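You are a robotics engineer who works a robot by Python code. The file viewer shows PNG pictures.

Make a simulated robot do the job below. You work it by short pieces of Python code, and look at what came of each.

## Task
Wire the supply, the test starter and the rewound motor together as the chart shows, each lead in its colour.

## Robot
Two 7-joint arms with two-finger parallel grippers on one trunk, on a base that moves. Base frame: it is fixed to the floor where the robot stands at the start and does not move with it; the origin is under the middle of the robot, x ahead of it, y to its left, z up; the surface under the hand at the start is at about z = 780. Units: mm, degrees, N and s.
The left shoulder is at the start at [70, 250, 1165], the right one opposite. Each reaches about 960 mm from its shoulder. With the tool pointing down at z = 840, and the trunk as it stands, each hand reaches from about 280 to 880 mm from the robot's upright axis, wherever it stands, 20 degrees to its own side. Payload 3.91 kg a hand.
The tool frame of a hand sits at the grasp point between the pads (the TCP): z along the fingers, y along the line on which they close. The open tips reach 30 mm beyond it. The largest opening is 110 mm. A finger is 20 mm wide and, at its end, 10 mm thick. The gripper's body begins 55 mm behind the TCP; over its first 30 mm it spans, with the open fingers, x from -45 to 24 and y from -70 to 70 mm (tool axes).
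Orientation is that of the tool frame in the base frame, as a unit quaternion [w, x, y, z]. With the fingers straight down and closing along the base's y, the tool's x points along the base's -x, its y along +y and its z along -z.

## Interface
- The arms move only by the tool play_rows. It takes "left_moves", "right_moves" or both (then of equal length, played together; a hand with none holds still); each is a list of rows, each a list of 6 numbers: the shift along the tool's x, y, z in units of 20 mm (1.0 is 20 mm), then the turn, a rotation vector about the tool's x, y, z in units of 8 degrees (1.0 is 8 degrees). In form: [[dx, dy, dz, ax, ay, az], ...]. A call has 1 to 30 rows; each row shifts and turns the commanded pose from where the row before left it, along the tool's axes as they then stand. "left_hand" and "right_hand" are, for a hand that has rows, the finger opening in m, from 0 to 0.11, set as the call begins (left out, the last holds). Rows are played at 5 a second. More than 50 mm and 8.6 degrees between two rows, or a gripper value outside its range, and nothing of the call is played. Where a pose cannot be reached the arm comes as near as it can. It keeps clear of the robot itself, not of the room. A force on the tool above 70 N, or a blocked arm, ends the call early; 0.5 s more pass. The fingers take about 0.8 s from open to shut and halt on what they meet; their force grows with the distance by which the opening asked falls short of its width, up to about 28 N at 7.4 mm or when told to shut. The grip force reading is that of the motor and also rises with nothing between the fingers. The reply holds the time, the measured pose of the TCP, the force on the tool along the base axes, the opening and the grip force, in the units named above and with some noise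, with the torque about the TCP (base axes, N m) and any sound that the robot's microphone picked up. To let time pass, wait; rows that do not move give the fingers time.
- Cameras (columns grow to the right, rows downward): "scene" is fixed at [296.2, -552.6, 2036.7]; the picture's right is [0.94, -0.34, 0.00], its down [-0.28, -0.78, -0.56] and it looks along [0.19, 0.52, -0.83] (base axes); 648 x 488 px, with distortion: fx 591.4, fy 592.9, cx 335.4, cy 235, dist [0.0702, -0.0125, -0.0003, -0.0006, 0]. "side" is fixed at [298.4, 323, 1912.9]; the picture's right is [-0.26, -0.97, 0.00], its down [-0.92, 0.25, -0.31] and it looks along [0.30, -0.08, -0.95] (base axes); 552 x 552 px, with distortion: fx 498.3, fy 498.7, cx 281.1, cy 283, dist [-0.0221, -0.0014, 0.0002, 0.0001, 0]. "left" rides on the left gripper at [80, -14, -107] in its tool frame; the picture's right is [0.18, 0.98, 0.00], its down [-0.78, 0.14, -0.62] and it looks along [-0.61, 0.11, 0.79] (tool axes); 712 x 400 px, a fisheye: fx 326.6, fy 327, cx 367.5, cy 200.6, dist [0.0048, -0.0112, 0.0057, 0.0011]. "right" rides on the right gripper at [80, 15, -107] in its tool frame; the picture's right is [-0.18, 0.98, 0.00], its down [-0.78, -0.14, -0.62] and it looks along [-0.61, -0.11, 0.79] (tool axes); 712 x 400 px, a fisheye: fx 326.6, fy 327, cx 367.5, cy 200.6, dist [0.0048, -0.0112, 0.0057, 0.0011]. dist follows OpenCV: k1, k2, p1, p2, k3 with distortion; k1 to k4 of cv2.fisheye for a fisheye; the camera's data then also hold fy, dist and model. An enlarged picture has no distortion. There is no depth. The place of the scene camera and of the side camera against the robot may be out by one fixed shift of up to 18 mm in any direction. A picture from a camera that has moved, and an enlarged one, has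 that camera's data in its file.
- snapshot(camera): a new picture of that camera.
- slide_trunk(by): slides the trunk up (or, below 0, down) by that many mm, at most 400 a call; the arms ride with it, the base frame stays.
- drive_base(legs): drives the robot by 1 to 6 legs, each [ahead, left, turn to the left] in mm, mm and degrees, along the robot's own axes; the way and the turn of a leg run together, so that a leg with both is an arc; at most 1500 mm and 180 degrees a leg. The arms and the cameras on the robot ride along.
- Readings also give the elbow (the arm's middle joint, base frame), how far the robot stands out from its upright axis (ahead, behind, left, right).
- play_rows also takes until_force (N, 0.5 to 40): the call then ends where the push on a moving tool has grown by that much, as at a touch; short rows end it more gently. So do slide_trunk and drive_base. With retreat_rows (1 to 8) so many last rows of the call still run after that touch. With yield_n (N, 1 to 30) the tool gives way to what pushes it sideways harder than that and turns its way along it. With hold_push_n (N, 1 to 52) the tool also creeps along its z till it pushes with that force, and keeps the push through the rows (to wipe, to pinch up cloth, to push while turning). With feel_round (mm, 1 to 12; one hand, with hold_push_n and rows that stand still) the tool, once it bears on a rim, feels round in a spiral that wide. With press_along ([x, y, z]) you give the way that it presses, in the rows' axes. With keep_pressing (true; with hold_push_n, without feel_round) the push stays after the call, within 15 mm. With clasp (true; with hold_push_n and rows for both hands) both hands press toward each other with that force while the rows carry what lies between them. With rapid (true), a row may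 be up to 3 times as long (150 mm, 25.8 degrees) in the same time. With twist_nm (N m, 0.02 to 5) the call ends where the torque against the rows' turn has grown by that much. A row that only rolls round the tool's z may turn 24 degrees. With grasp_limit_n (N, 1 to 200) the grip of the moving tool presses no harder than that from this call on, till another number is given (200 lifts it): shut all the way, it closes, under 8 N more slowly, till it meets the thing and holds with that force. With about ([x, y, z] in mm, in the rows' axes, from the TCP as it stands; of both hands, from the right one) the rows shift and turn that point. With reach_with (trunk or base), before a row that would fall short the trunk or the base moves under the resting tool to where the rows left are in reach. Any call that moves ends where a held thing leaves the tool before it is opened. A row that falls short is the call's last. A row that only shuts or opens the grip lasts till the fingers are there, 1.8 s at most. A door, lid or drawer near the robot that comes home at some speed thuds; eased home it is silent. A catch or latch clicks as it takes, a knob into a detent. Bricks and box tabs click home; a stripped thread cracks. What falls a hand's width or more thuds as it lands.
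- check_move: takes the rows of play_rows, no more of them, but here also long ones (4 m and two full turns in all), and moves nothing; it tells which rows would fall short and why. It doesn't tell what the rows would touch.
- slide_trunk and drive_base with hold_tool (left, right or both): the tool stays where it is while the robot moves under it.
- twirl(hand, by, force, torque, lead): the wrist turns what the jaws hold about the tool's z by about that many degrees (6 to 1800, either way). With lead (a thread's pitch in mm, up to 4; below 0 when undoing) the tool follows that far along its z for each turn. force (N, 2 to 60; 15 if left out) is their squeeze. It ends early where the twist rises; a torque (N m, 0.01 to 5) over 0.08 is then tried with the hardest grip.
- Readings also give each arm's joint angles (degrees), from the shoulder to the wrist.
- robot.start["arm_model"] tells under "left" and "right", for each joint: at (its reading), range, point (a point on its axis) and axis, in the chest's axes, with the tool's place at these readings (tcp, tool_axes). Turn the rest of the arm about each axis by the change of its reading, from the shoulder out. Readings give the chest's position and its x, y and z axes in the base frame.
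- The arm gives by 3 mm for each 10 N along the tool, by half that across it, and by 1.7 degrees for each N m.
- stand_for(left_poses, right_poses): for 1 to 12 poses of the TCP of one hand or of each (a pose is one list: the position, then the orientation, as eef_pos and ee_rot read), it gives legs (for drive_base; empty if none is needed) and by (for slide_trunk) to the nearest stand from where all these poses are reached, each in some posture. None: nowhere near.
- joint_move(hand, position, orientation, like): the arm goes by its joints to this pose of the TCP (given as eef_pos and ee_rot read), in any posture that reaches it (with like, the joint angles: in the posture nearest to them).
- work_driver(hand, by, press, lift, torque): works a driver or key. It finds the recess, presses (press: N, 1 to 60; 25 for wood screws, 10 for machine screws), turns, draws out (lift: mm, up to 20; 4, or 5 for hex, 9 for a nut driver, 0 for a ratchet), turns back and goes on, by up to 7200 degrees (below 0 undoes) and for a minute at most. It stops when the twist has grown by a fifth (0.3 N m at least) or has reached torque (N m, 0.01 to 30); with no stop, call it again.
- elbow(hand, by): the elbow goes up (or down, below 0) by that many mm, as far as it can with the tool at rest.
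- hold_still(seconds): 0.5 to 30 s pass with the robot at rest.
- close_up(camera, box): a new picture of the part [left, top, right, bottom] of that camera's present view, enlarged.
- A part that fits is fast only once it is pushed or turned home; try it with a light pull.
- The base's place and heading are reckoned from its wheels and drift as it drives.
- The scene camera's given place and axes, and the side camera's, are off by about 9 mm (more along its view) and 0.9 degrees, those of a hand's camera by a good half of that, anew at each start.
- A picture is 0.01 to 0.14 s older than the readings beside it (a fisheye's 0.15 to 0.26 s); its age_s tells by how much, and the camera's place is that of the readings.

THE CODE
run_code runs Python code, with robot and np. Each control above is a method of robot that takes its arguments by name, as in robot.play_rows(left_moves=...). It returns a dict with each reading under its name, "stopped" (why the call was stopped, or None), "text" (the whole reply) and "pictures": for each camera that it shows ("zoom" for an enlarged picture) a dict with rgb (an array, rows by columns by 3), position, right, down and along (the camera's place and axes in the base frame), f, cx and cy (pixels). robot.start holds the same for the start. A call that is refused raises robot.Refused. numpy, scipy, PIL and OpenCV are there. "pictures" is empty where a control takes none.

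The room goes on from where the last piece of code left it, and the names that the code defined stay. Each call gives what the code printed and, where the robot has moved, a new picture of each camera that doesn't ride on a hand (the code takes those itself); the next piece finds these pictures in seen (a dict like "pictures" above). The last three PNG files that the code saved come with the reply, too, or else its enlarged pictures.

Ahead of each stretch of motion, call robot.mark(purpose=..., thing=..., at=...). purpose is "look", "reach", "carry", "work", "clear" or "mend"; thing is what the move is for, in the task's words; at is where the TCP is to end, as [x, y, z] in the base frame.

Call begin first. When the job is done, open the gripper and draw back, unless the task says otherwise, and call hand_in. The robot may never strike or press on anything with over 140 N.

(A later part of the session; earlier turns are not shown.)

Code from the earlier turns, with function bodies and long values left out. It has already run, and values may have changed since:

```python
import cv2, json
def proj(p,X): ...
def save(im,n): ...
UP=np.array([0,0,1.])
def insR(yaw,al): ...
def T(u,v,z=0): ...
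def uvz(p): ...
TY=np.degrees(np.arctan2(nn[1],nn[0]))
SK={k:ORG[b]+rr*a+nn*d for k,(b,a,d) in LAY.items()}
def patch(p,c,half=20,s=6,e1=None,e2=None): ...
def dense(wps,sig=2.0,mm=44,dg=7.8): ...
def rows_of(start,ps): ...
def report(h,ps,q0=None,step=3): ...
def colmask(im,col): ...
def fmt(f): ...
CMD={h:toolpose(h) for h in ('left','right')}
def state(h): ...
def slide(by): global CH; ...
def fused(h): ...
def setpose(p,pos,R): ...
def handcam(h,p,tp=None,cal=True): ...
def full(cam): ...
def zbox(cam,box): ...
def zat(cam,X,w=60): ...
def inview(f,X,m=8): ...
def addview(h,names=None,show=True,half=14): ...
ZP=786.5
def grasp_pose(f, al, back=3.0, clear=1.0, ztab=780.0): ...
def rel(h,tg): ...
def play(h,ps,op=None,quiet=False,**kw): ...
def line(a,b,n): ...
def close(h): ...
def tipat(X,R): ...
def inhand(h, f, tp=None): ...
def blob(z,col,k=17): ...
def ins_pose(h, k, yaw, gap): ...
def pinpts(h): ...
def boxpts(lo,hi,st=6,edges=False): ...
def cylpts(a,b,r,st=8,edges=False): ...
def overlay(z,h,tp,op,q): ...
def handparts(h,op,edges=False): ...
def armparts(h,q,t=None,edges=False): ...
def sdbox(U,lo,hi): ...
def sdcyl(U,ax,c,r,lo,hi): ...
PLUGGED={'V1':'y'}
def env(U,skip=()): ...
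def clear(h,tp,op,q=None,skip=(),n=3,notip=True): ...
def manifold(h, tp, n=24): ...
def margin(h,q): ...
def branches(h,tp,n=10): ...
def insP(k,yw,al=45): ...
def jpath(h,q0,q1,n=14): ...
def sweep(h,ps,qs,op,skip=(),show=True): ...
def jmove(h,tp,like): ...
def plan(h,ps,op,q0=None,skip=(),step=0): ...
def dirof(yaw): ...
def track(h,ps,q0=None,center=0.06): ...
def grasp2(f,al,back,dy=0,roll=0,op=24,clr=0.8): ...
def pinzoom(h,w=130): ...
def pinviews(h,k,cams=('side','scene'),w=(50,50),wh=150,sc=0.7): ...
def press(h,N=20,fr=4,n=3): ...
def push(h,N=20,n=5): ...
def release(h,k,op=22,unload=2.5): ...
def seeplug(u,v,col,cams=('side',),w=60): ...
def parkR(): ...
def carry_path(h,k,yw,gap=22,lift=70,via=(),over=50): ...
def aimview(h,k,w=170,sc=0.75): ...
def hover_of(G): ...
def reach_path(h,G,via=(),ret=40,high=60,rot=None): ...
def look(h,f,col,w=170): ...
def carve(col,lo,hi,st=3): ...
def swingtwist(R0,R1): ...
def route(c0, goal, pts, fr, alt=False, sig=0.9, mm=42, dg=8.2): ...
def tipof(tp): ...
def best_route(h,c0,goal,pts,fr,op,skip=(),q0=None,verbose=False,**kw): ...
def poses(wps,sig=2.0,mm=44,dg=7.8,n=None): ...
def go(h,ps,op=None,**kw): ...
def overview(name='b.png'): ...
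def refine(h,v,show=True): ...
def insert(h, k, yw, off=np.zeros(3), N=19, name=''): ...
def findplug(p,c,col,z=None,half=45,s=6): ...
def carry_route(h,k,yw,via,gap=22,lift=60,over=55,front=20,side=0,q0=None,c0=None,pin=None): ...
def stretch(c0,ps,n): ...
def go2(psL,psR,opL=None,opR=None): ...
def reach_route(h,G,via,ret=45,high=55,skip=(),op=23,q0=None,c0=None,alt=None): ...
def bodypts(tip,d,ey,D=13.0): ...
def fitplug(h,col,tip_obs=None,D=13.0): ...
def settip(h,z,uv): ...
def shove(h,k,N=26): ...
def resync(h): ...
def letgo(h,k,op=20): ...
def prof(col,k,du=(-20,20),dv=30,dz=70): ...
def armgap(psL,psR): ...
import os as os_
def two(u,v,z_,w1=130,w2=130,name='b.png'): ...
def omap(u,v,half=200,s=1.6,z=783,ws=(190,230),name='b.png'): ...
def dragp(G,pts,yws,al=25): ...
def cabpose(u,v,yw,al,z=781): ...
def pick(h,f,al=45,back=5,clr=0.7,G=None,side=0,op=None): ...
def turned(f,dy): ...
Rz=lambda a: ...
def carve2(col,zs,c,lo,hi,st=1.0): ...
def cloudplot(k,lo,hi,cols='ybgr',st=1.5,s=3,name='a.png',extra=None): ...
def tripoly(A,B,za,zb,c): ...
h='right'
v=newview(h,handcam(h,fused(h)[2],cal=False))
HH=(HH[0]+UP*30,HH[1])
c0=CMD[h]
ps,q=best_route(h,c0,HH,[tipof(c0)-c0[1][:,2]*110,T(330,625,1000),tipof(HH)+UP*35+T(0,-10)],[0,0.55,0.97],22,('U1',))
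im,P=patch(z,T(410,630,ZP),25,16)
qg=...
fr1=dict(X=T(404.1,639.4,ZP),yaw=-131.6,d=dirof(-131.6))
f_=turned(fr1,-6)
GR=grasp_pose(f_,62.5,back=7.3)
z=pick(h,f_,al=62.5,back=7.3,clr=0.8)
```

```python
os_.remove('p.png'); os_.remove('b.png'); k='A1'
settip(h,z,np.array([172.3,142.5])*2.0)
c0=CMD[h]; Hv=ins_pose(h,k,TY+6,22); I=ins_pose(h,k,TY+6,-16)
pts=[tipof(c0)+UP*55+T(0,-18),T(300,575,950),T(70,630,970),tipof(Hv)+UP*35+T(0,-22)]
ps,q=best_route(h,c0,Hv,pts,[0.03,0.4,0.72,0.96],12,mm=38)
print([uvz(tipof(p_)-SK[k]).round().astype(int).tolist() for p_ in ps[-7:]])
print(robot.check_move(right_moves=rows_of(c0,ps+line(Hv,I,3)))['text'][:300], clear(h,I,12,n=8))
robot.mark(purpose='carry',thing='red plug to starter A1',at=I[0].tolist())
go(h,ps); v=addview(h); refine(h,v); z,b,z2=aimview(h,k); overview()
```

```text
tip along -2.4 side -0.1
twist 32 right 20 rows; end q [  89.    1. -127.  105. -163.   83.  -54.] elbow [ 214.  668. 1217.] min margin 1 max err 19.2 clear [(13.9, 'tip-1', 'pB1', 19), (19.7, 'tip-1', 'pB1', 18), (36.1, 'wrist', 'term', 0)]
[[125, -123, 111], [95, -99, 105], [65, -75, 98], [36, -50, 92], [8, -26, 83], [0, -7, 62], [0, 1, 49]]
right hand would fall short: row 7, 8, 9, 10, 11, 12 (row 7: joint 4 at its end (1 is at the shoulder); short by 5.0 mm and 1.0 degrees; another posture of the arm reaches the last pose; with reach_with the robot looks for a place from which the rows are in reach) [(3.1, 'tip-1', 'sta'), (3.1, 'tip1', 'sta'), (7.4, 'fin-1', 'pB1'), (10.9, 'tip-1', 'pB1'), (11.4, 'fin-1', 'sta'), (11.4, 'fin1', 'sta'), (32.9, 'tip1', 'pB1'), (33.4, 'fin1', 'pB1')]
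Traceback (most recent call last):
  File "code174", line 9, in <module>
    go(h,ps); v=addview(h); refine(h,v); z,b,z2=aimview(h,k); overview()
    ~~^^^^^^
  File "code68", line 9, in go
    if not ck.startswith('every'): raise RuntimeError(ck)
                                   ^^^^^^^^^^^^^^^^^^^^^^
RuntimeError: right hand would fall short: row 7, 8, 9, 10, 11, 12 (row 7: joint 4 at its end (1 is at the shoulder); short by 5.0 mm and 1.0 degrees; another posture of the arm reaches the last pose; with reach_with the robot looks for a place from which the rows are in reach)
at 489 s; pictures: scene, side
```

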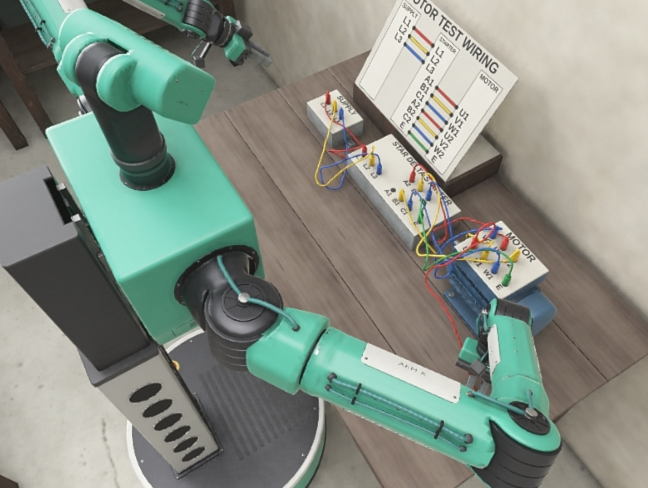

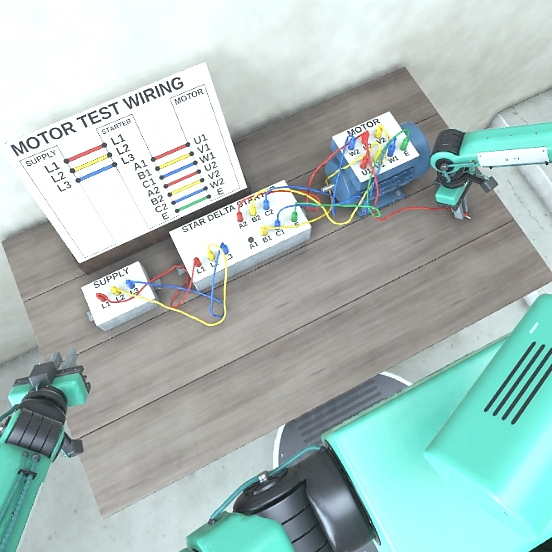

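```python
ok=None
for via,fr in (([T(300,595,900),T(70,640,945)],[0.25,0.6]),([T(290,600,890),T(60,650,940)],[0.2,0.55]),([T(290,600,880),T(40,650,930)],[0.15,0.5])):
    pts=[tipof(c0)+UP*50+T(0,-16)]+via+[tipof(Hv)+UP*35+T(0,-22)]
    ps,q=best_route(h,c0,Hv,pts,[0.03]+fr+[0.96],12,mm=38)
    ck=robot.check_move(right_moves=rows_of(c0,ps+line(Hv,I,3)))['text']; print(ck[:200], max(q_[3] for q_,_ in track(h,ps)).round())
    if ck.startswith('every') and ok is None: ok=ps
assert ok is not None
robot.mark(purpose='carry',thing='red plug to starter A1',at=I[0].tolist())
go(h,ok); v=addview(h); refine(h,v); z,b,z2=aimview(h,k); overview()
```

```text
twist 32 right 19 rows; end q [  89.    1. -127.  105. -163.   83.  -54.] elbow [ 214.  668. 1217.] min margin 1 max err 0.0 clear [(13.9, 'tip-1', 'pB1', 18), (19.4, 'tip-1', 'pB1', 17), (35.9, 'wrist', 'term', 0)]
every row is in reach 137.0
twist 32 right 19 rows; end q [  89.    1. -127.  105. -163.   83.  -54.] elbow [ 214.  668. 1217.] min margin 1 max err 0.0 clear [(13.9, 'tip-1', 'pB1', 18), (19.2, 'tip-1', 'pB1', 17), (35.7, 'wrist', 'term', 0)]
every row is in reach 133.0
twist 32 right 19 rows; end q [  89.    1. -127.  105. -163.   83.  -54.] elbow [ 214.  668. 1217.] min margin 1 max err 0.0 clear [(13.9, 'tip-1', 'pB1', 18), (19.6, 'tip-1', 'pB1', 17), (36.2, 'wrist', 'term', 0)]
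every row is in reach 129.0
right t=493.7 tip [-97.7 788.4 898.9] err [ 1.  -1.4 -0.1] rot [-0.1 -0.   0.2] F [-0.3 -0.3 -0.3] open 11.4 grip 28.1 q [88, 2, -126, 105, -164, 84, -54] el [ 223.  667. 1214.] chestz 1236.5
right {'A1': [0.5, 0.5]}
refined by [-0.49, -0.04, -0.13] [0.03, 0.01, 0.01] rms 0.0 pin moved [-0.52, -0.04, -0.13]
pin px [[363.7, 418.0], [384.8, 546.3]] socket ([0.04, -0.19, -0.0], np.float64(14.17))
at 494 s; pictures: scene, side, a.png, b.png
```

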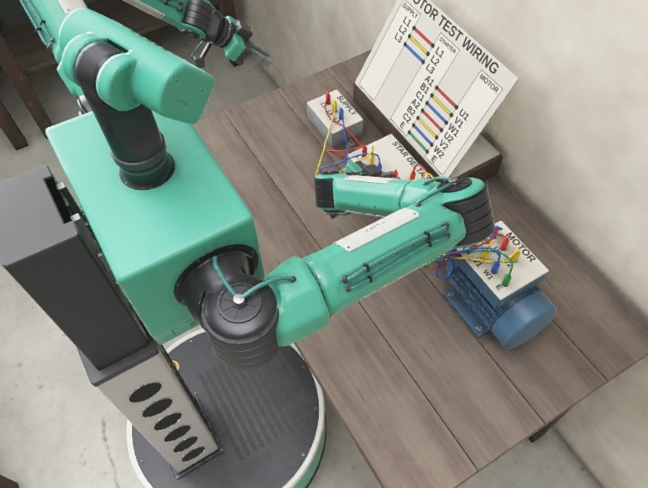

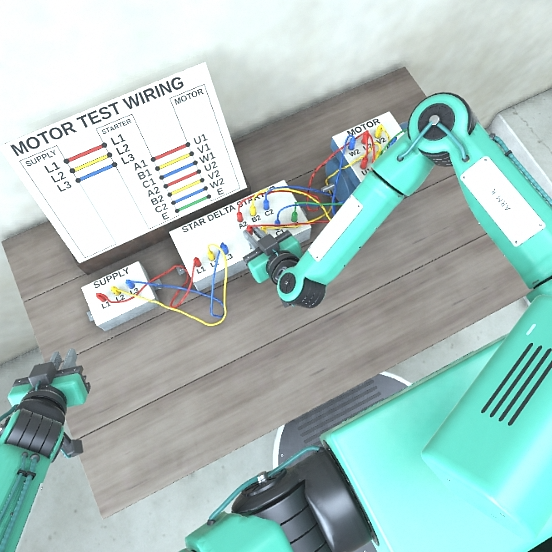

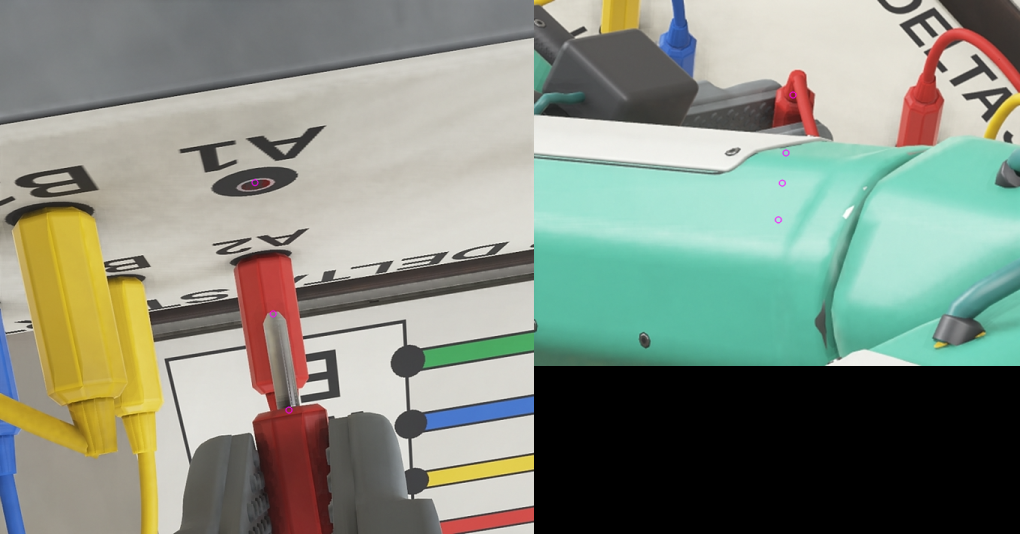

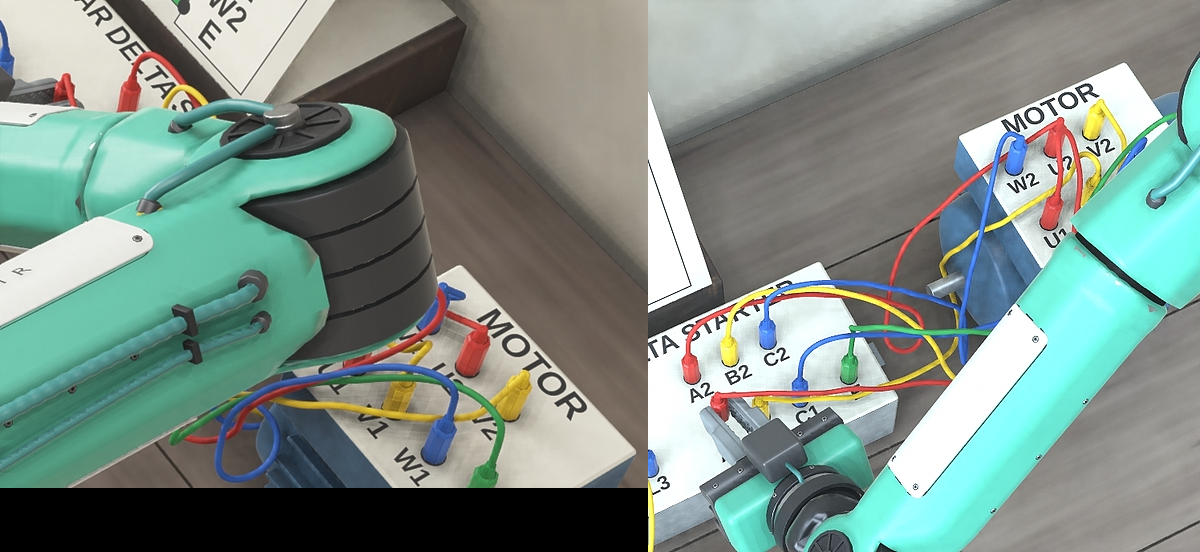

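```python
settip(h,z,np.array([273.5,311.5])/0.75)
r,d=insert(h,k,6,name='red',N=20)
zc=zat(h,SK[k]+UP*12,190); z5=zat('side',SK[k]+UP*20,70)
save(np.hstack([cv2.resize(zc['rgb'],(552,552)),z5['rgb']]),'a.png')
```

```text
tip along -0.0 side 0.2
stopped in row 11  heard snap pin-socket [ -0.6  -0.6 -16. ]
right t=496.7 tip [-98.7 788.3 861.4] err [ 0.1 -2.4  0.9] rot [-0.  -0.6 -0.1] F [ 0.2 -1.5  2.9] open 11.4 grip 27.8 q [88, -3, -133, 101, -164, 82, -48] el [ 188.  666. 1210.] chestz 1239.0
at 497 s; pictures: scene, side, a.png
```

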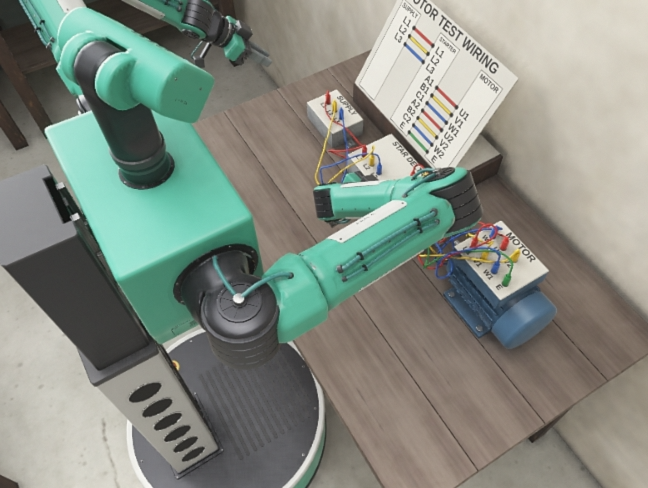

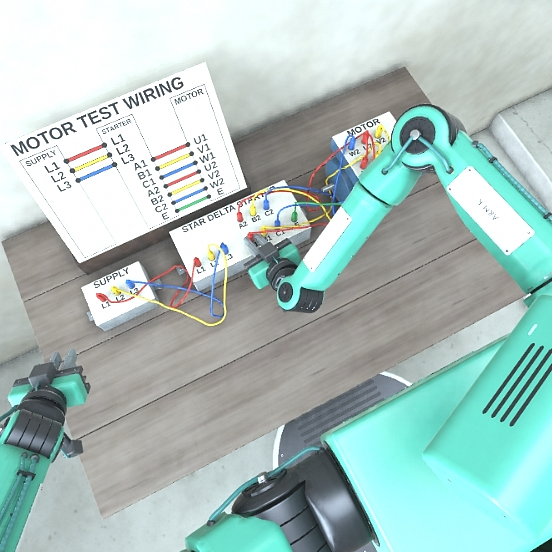

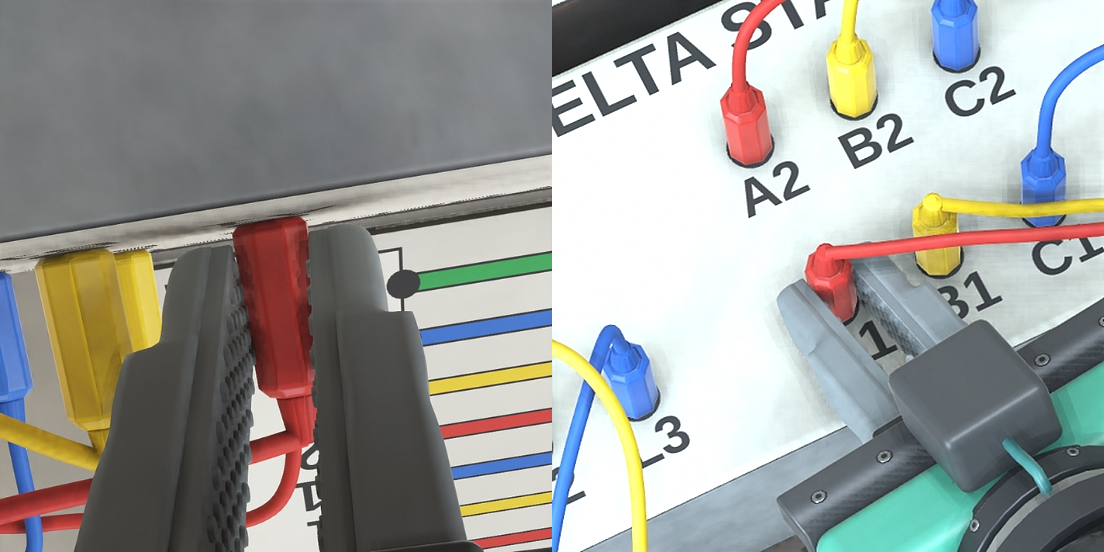

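```python
PLUGGED['A1']='r'; letgo(h,'A1',18); resync(h)
c0=CMD[h]; zt=c0[1][:,2]; best=None
for end,yw,al in ((T(400,580,960),35,25),(T(380,600,950),30,20),(T(420,600,930),40,20)):
    E_=tipat(end,insR(TY+yw,al))
    ws=[c0,(c0[0]-zt*50,c0[1]),(c0[0]-zt*100+UP*10,c0[1]),tipat(T(60,630,950),insR(TY+20,35)),E_]
    ps=poses(ws,sig=0.8,mm=36,dg=8); plan(h,ps,18,None,('A1',)); ck=robot.check_move(right_moves=rows_of(c0,ps))['text']; print(ck[:150])
    if ck.startswith('every'): best=ps; break
assert best is not None
print([uvz(tipof(p_)-SK['A1']).round().astype(int).tolist() for p_ in best[:8]])
robot.mark(purpose='clear',thing='red plug in starter A1; all leads are wired',at=best[-1][0].tolist())
go(h,best)
overview(); two(-310,790,860,140,180,name='a.png')
```

```text
right t=497.4 tip [-97.7 790.1 860.8] err [ 1.3 -0.5  0.6] rot [-0.  -0.1  0.2] F [-0.3 -1.  -0.3] open 18.6 grip 0.0 q [88, -2, -133, 102, -164, 81, -48] el [ 189.  664. 1208.] chestz 1239.0 None
right 19 rows; end q [ -23.  143.  -34.  134. -100.  -11. -163.] elbow [ 474.  403. 1515.] min margin 1 max err 21.4 clear [(8.4, 'tip-1', 'pB1', 0), (23.2, 'tip-1', 'sta', 1), (53.8, 'tip-1', 'sta', 2)]
right hand would fall short: row 10, 11, 12, 13, 14, 15, 16, 17, 18, 19 (row 10: joint 4 at its end (1 is at the shoulder); short by 25.0 mm and 1.0 d
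right 19 rows; end q [  73.   97.  -89.  134. -103.   57. -171.] elbow [ 620.  238. 1245.] min margin 1 max err 12.9 clear [(8.4, 'tip-1', 'pB1', 0), (22.2, 'tip-1', 'sta', 1), (50.8, 'tip-1', 'sta', 2)]
right hand would fall short: row 11, 12, 13, 14 (row 11: joint 4 at its end (1 is at the shoulder); short by 35.0 mm and 2.0 degrees; another posture 
right 20 rows; end q [ -33.  146.  -30.  127. -113.  -14. -150.] elbow [ 455.  460. 1498.] min margin 1 max err 9.9 clear [(8.4, 'tip-1', 'pB1', 0), (22.4, 'tip-1', 'sta', 1), (51.7, 'tip-1', 'sta', 2)]
right hand would fall short: row 11, 12, 13 (row 11: joint 4 at its end (1 is at the shoulder); short by 35.0 mm and 2.0 degrees; another posture of t
Traceback (most recent call last):
  File "code177", line 8, in <module>
    assert best is not None
           ^^^^^^^^^^^^^^^^
AssertionError
at 497 s; pictures: scene, side
```

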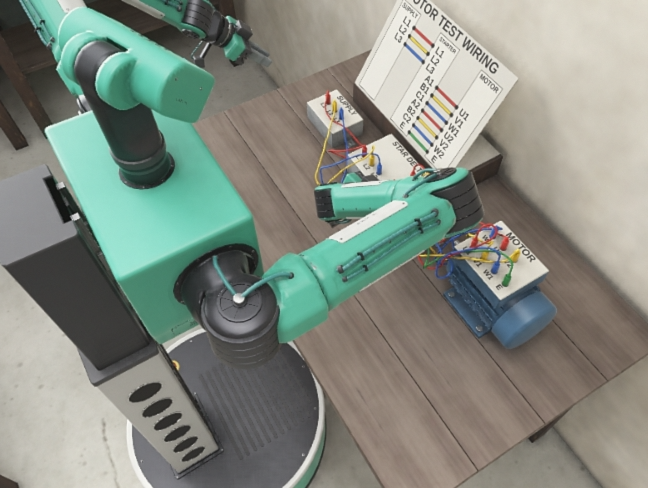

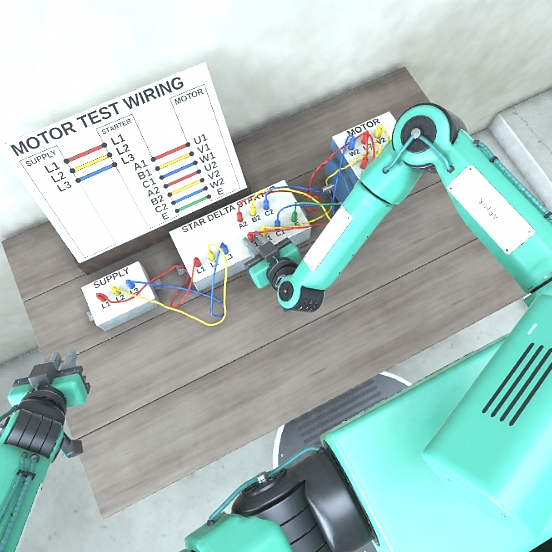

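```python
best=None
for mid,alm,end,yw,al in ((T(30,625,905),20,T(380,570,890),10,0),(T(30,625,895),10,T(380,580,880),0,-5),(T(0,620,890),5,T(350,590,880),0,-10)):
    E_=tipat(end,insR(TY+yw,al))
    ws=[c0,(c0[0]-zt*50,c0[1]),(c0[0]-zt*100+UP*5,c0[1]),tipat(mid,insR(TY+8,alm)),E_]
    ps=poses(ws,sig=0.8,mm=36,dg=8); plan(h,ps,18,None,('A1',)); ck=robot.check_move(right_moves=rows_of(c0,ps))['text']; print(ck[:150])
    if ck.startswith('every'): best=ps; break
assert best is not None
print([uvz(tipof(p_)-SK['A1']).round().astype(int).tolist() for p_ in best[:10]])
robot.mark(purpose='clear',thing='red plug in starter A1; all leads are wired',at=best[-1][0].tolist())
go(h,best)
overview(); two(-310,790,860,140,180,name='a.png')
```

```text
right 20 rows; end q [ 116.   84. -141.  130. -105.   69. -143.] elbow [ 618.  321. 1245.] min margin 1 max err 0.0 clear [(8.4, 'tip-1', 'pB1', 0), (22.3, 'tip-1', 'sta', 1), (51.0, 'tip-1', 'sta', 2)]
every row is in reach
[[1, -11, 18], [3, -35, 30], [7, -64, 48], [19, -92, 61], [40, -106, 60], [61, -119, 58], [83, -133, 57], [104, -148, 56], [130, -162, 55], [164, -169, 54]]
right t=502.5 tip [379.1 568.5 891.4] err [-0.9 -1.6  1.4] rot [-0.1 -0.2 -0.2] F [ 0.5  0.5 -0.7] open 18.6 grip 0.0 q [98, 86, -121, 130, -106, 72, -143] el [ 615.  310. 1231.] chestz 1236.2
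at 503 s; pictures: scene, side, b.png, a.png
```

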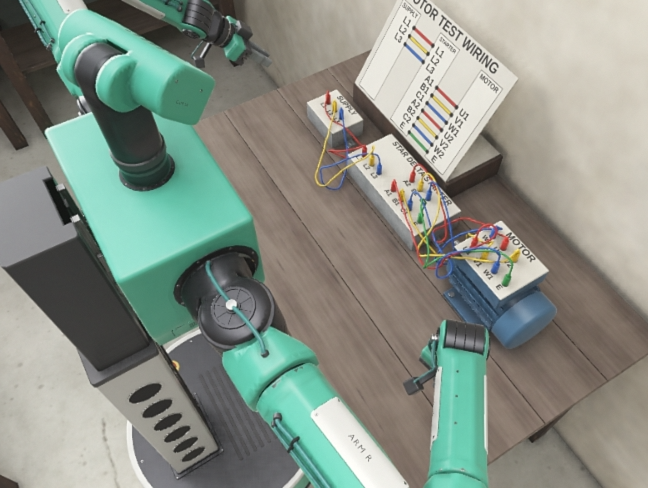

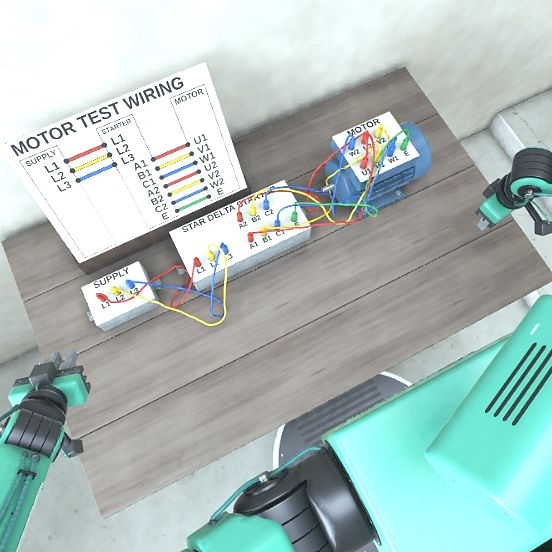

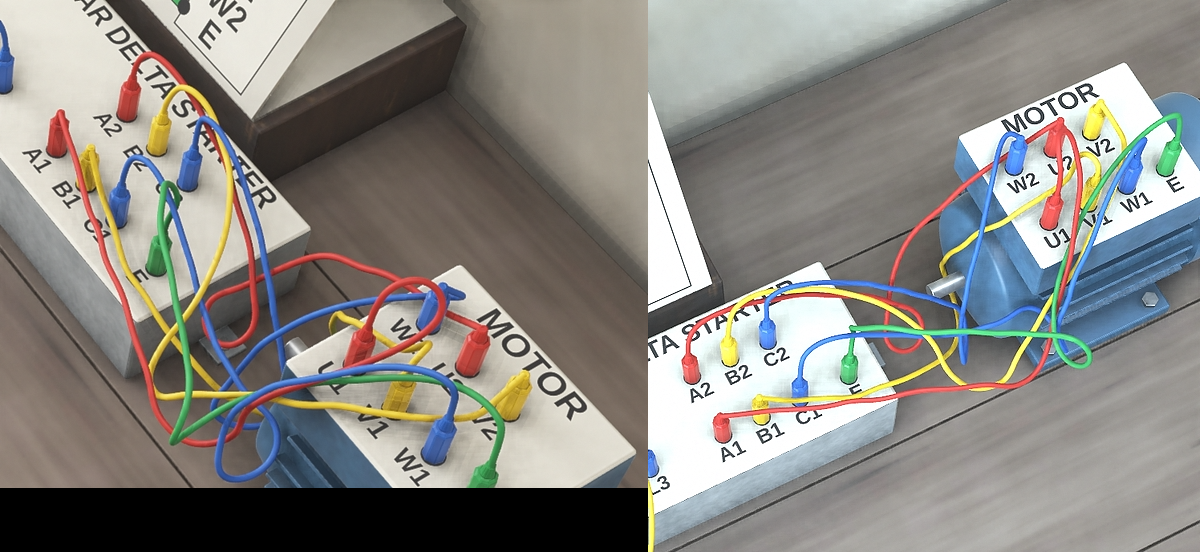

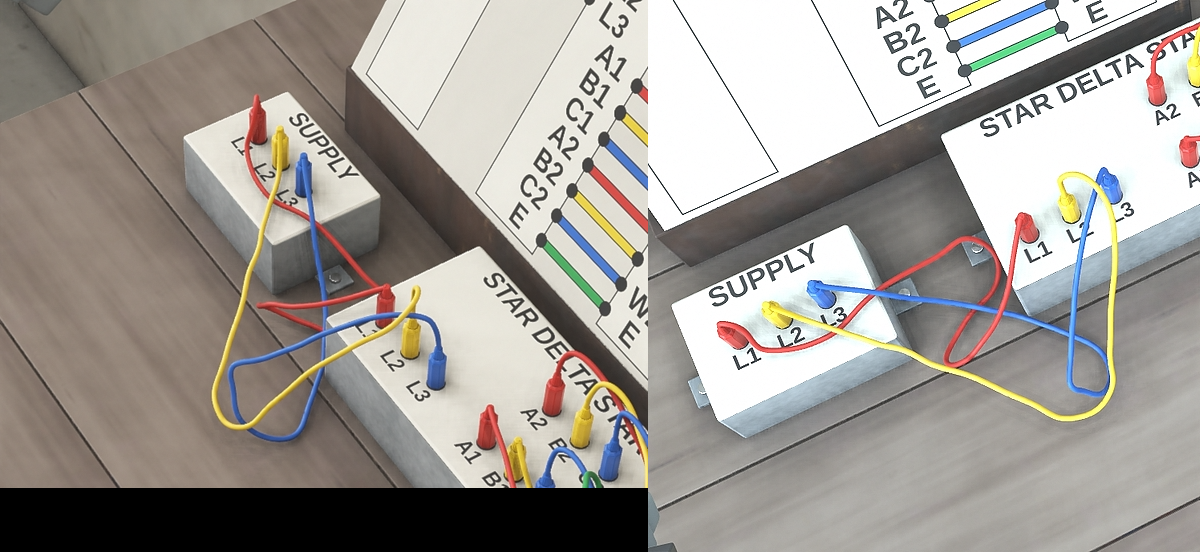

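```python
order=['sL1','sL2','sL3','L1','L2','L3','A1','B1','C1','A2','B2','C2','E','U1','V1','W1','U2','V2','W2','mE']
for cam,nm in (('scene','a.png'),('side','b.png')):
    tiles=[]
    for k_ in order:
        z_=zat(cam,SK[k_]+UP*18,26); im=z_['rgb'].copy(); H,W=im.shape[:2]
        for t in (0,30,40):
            p=proj(z_,SK[k_]+UP*t)[0]; cv2.circle(im,(int(p[0]),int(p[1])),4,(255,0,255),-1)
        im=np.ascontiguousarray(im[:,W//2-150:W//2+150]); im=cv2.resize(im,(150,int(H/2)),interpolation=cv2.INTER_AREA); cv2.putText(im,k_,(3,18),0,0.6,(0,0,0),2); tiles.append(im)
    save(np.vstack([np.hstack(tiles[:10]),np.hstack(tiles[10:])]),nm)
save(zbox('side',[0,50,255,305])['rgb'],'c.png'); print(state('left')); print(state('right'))
```

```text
left t=502.5 tip [-521.4  680.5  998. ] err [-1.1  0.9 -1.5] rot [-0.1  1.5  0.6] F [0.4 0.2 0.3] open 17.6 grip 0.1 q [11, 114, -44, 125, 56, -8, 43] el [-649.  254. 1385.] chestz 1236.2
right t=502.5 tip [379.1 568.5 891.4] err [-0.9 -1.6  1.4] rot [-0.1 -0.2 -0.2] F [ 0.5  0.5 -0.7] open 18.6 grip 0.0 q [98, 86, -121, 130, -106, 72, -143] el [ 615.  310. 1231.] chestz 1236.2
at 503 s; pictures: a.png, b.png, c.png
```

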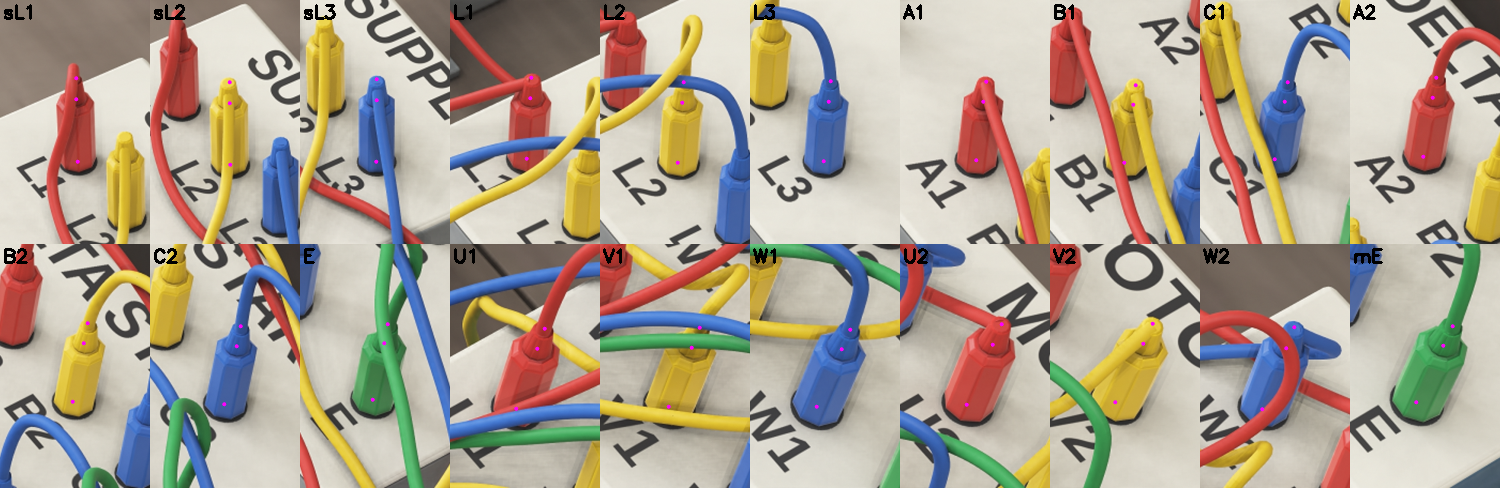

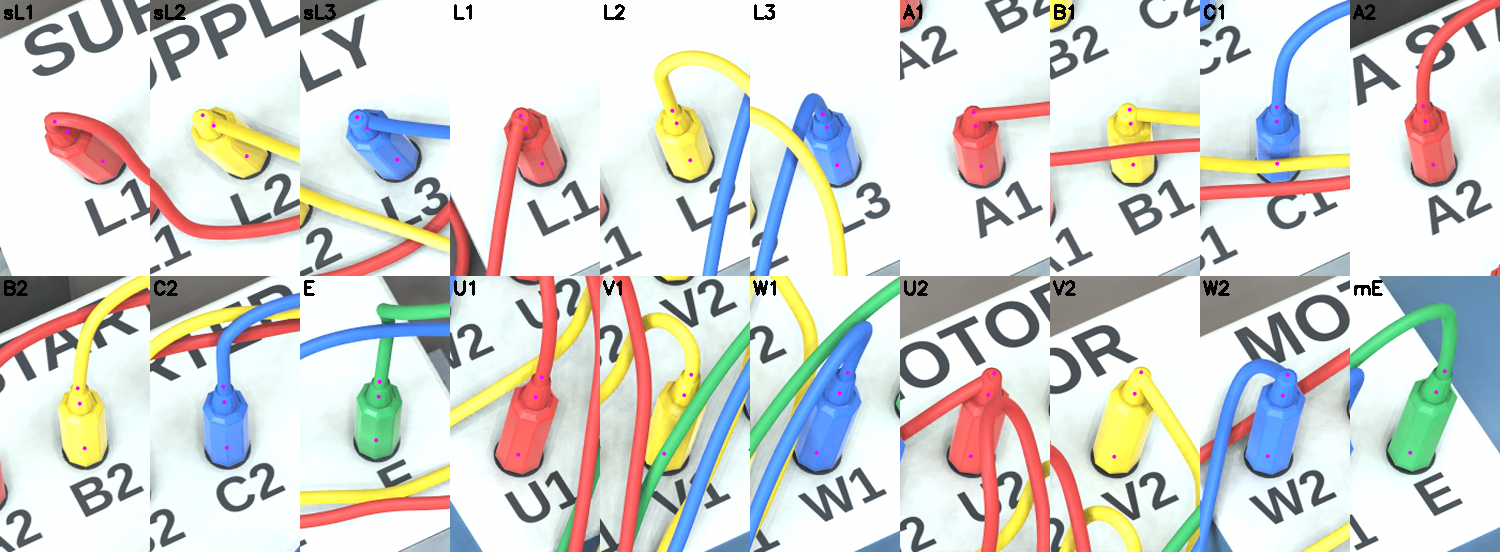

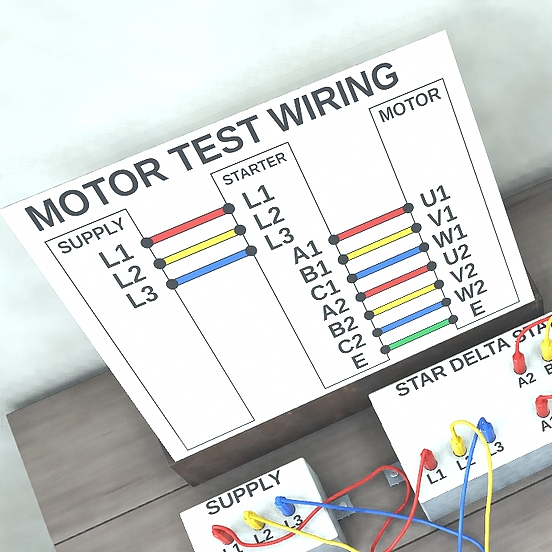

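Request:
hand_in()

```text
Handed in.
```

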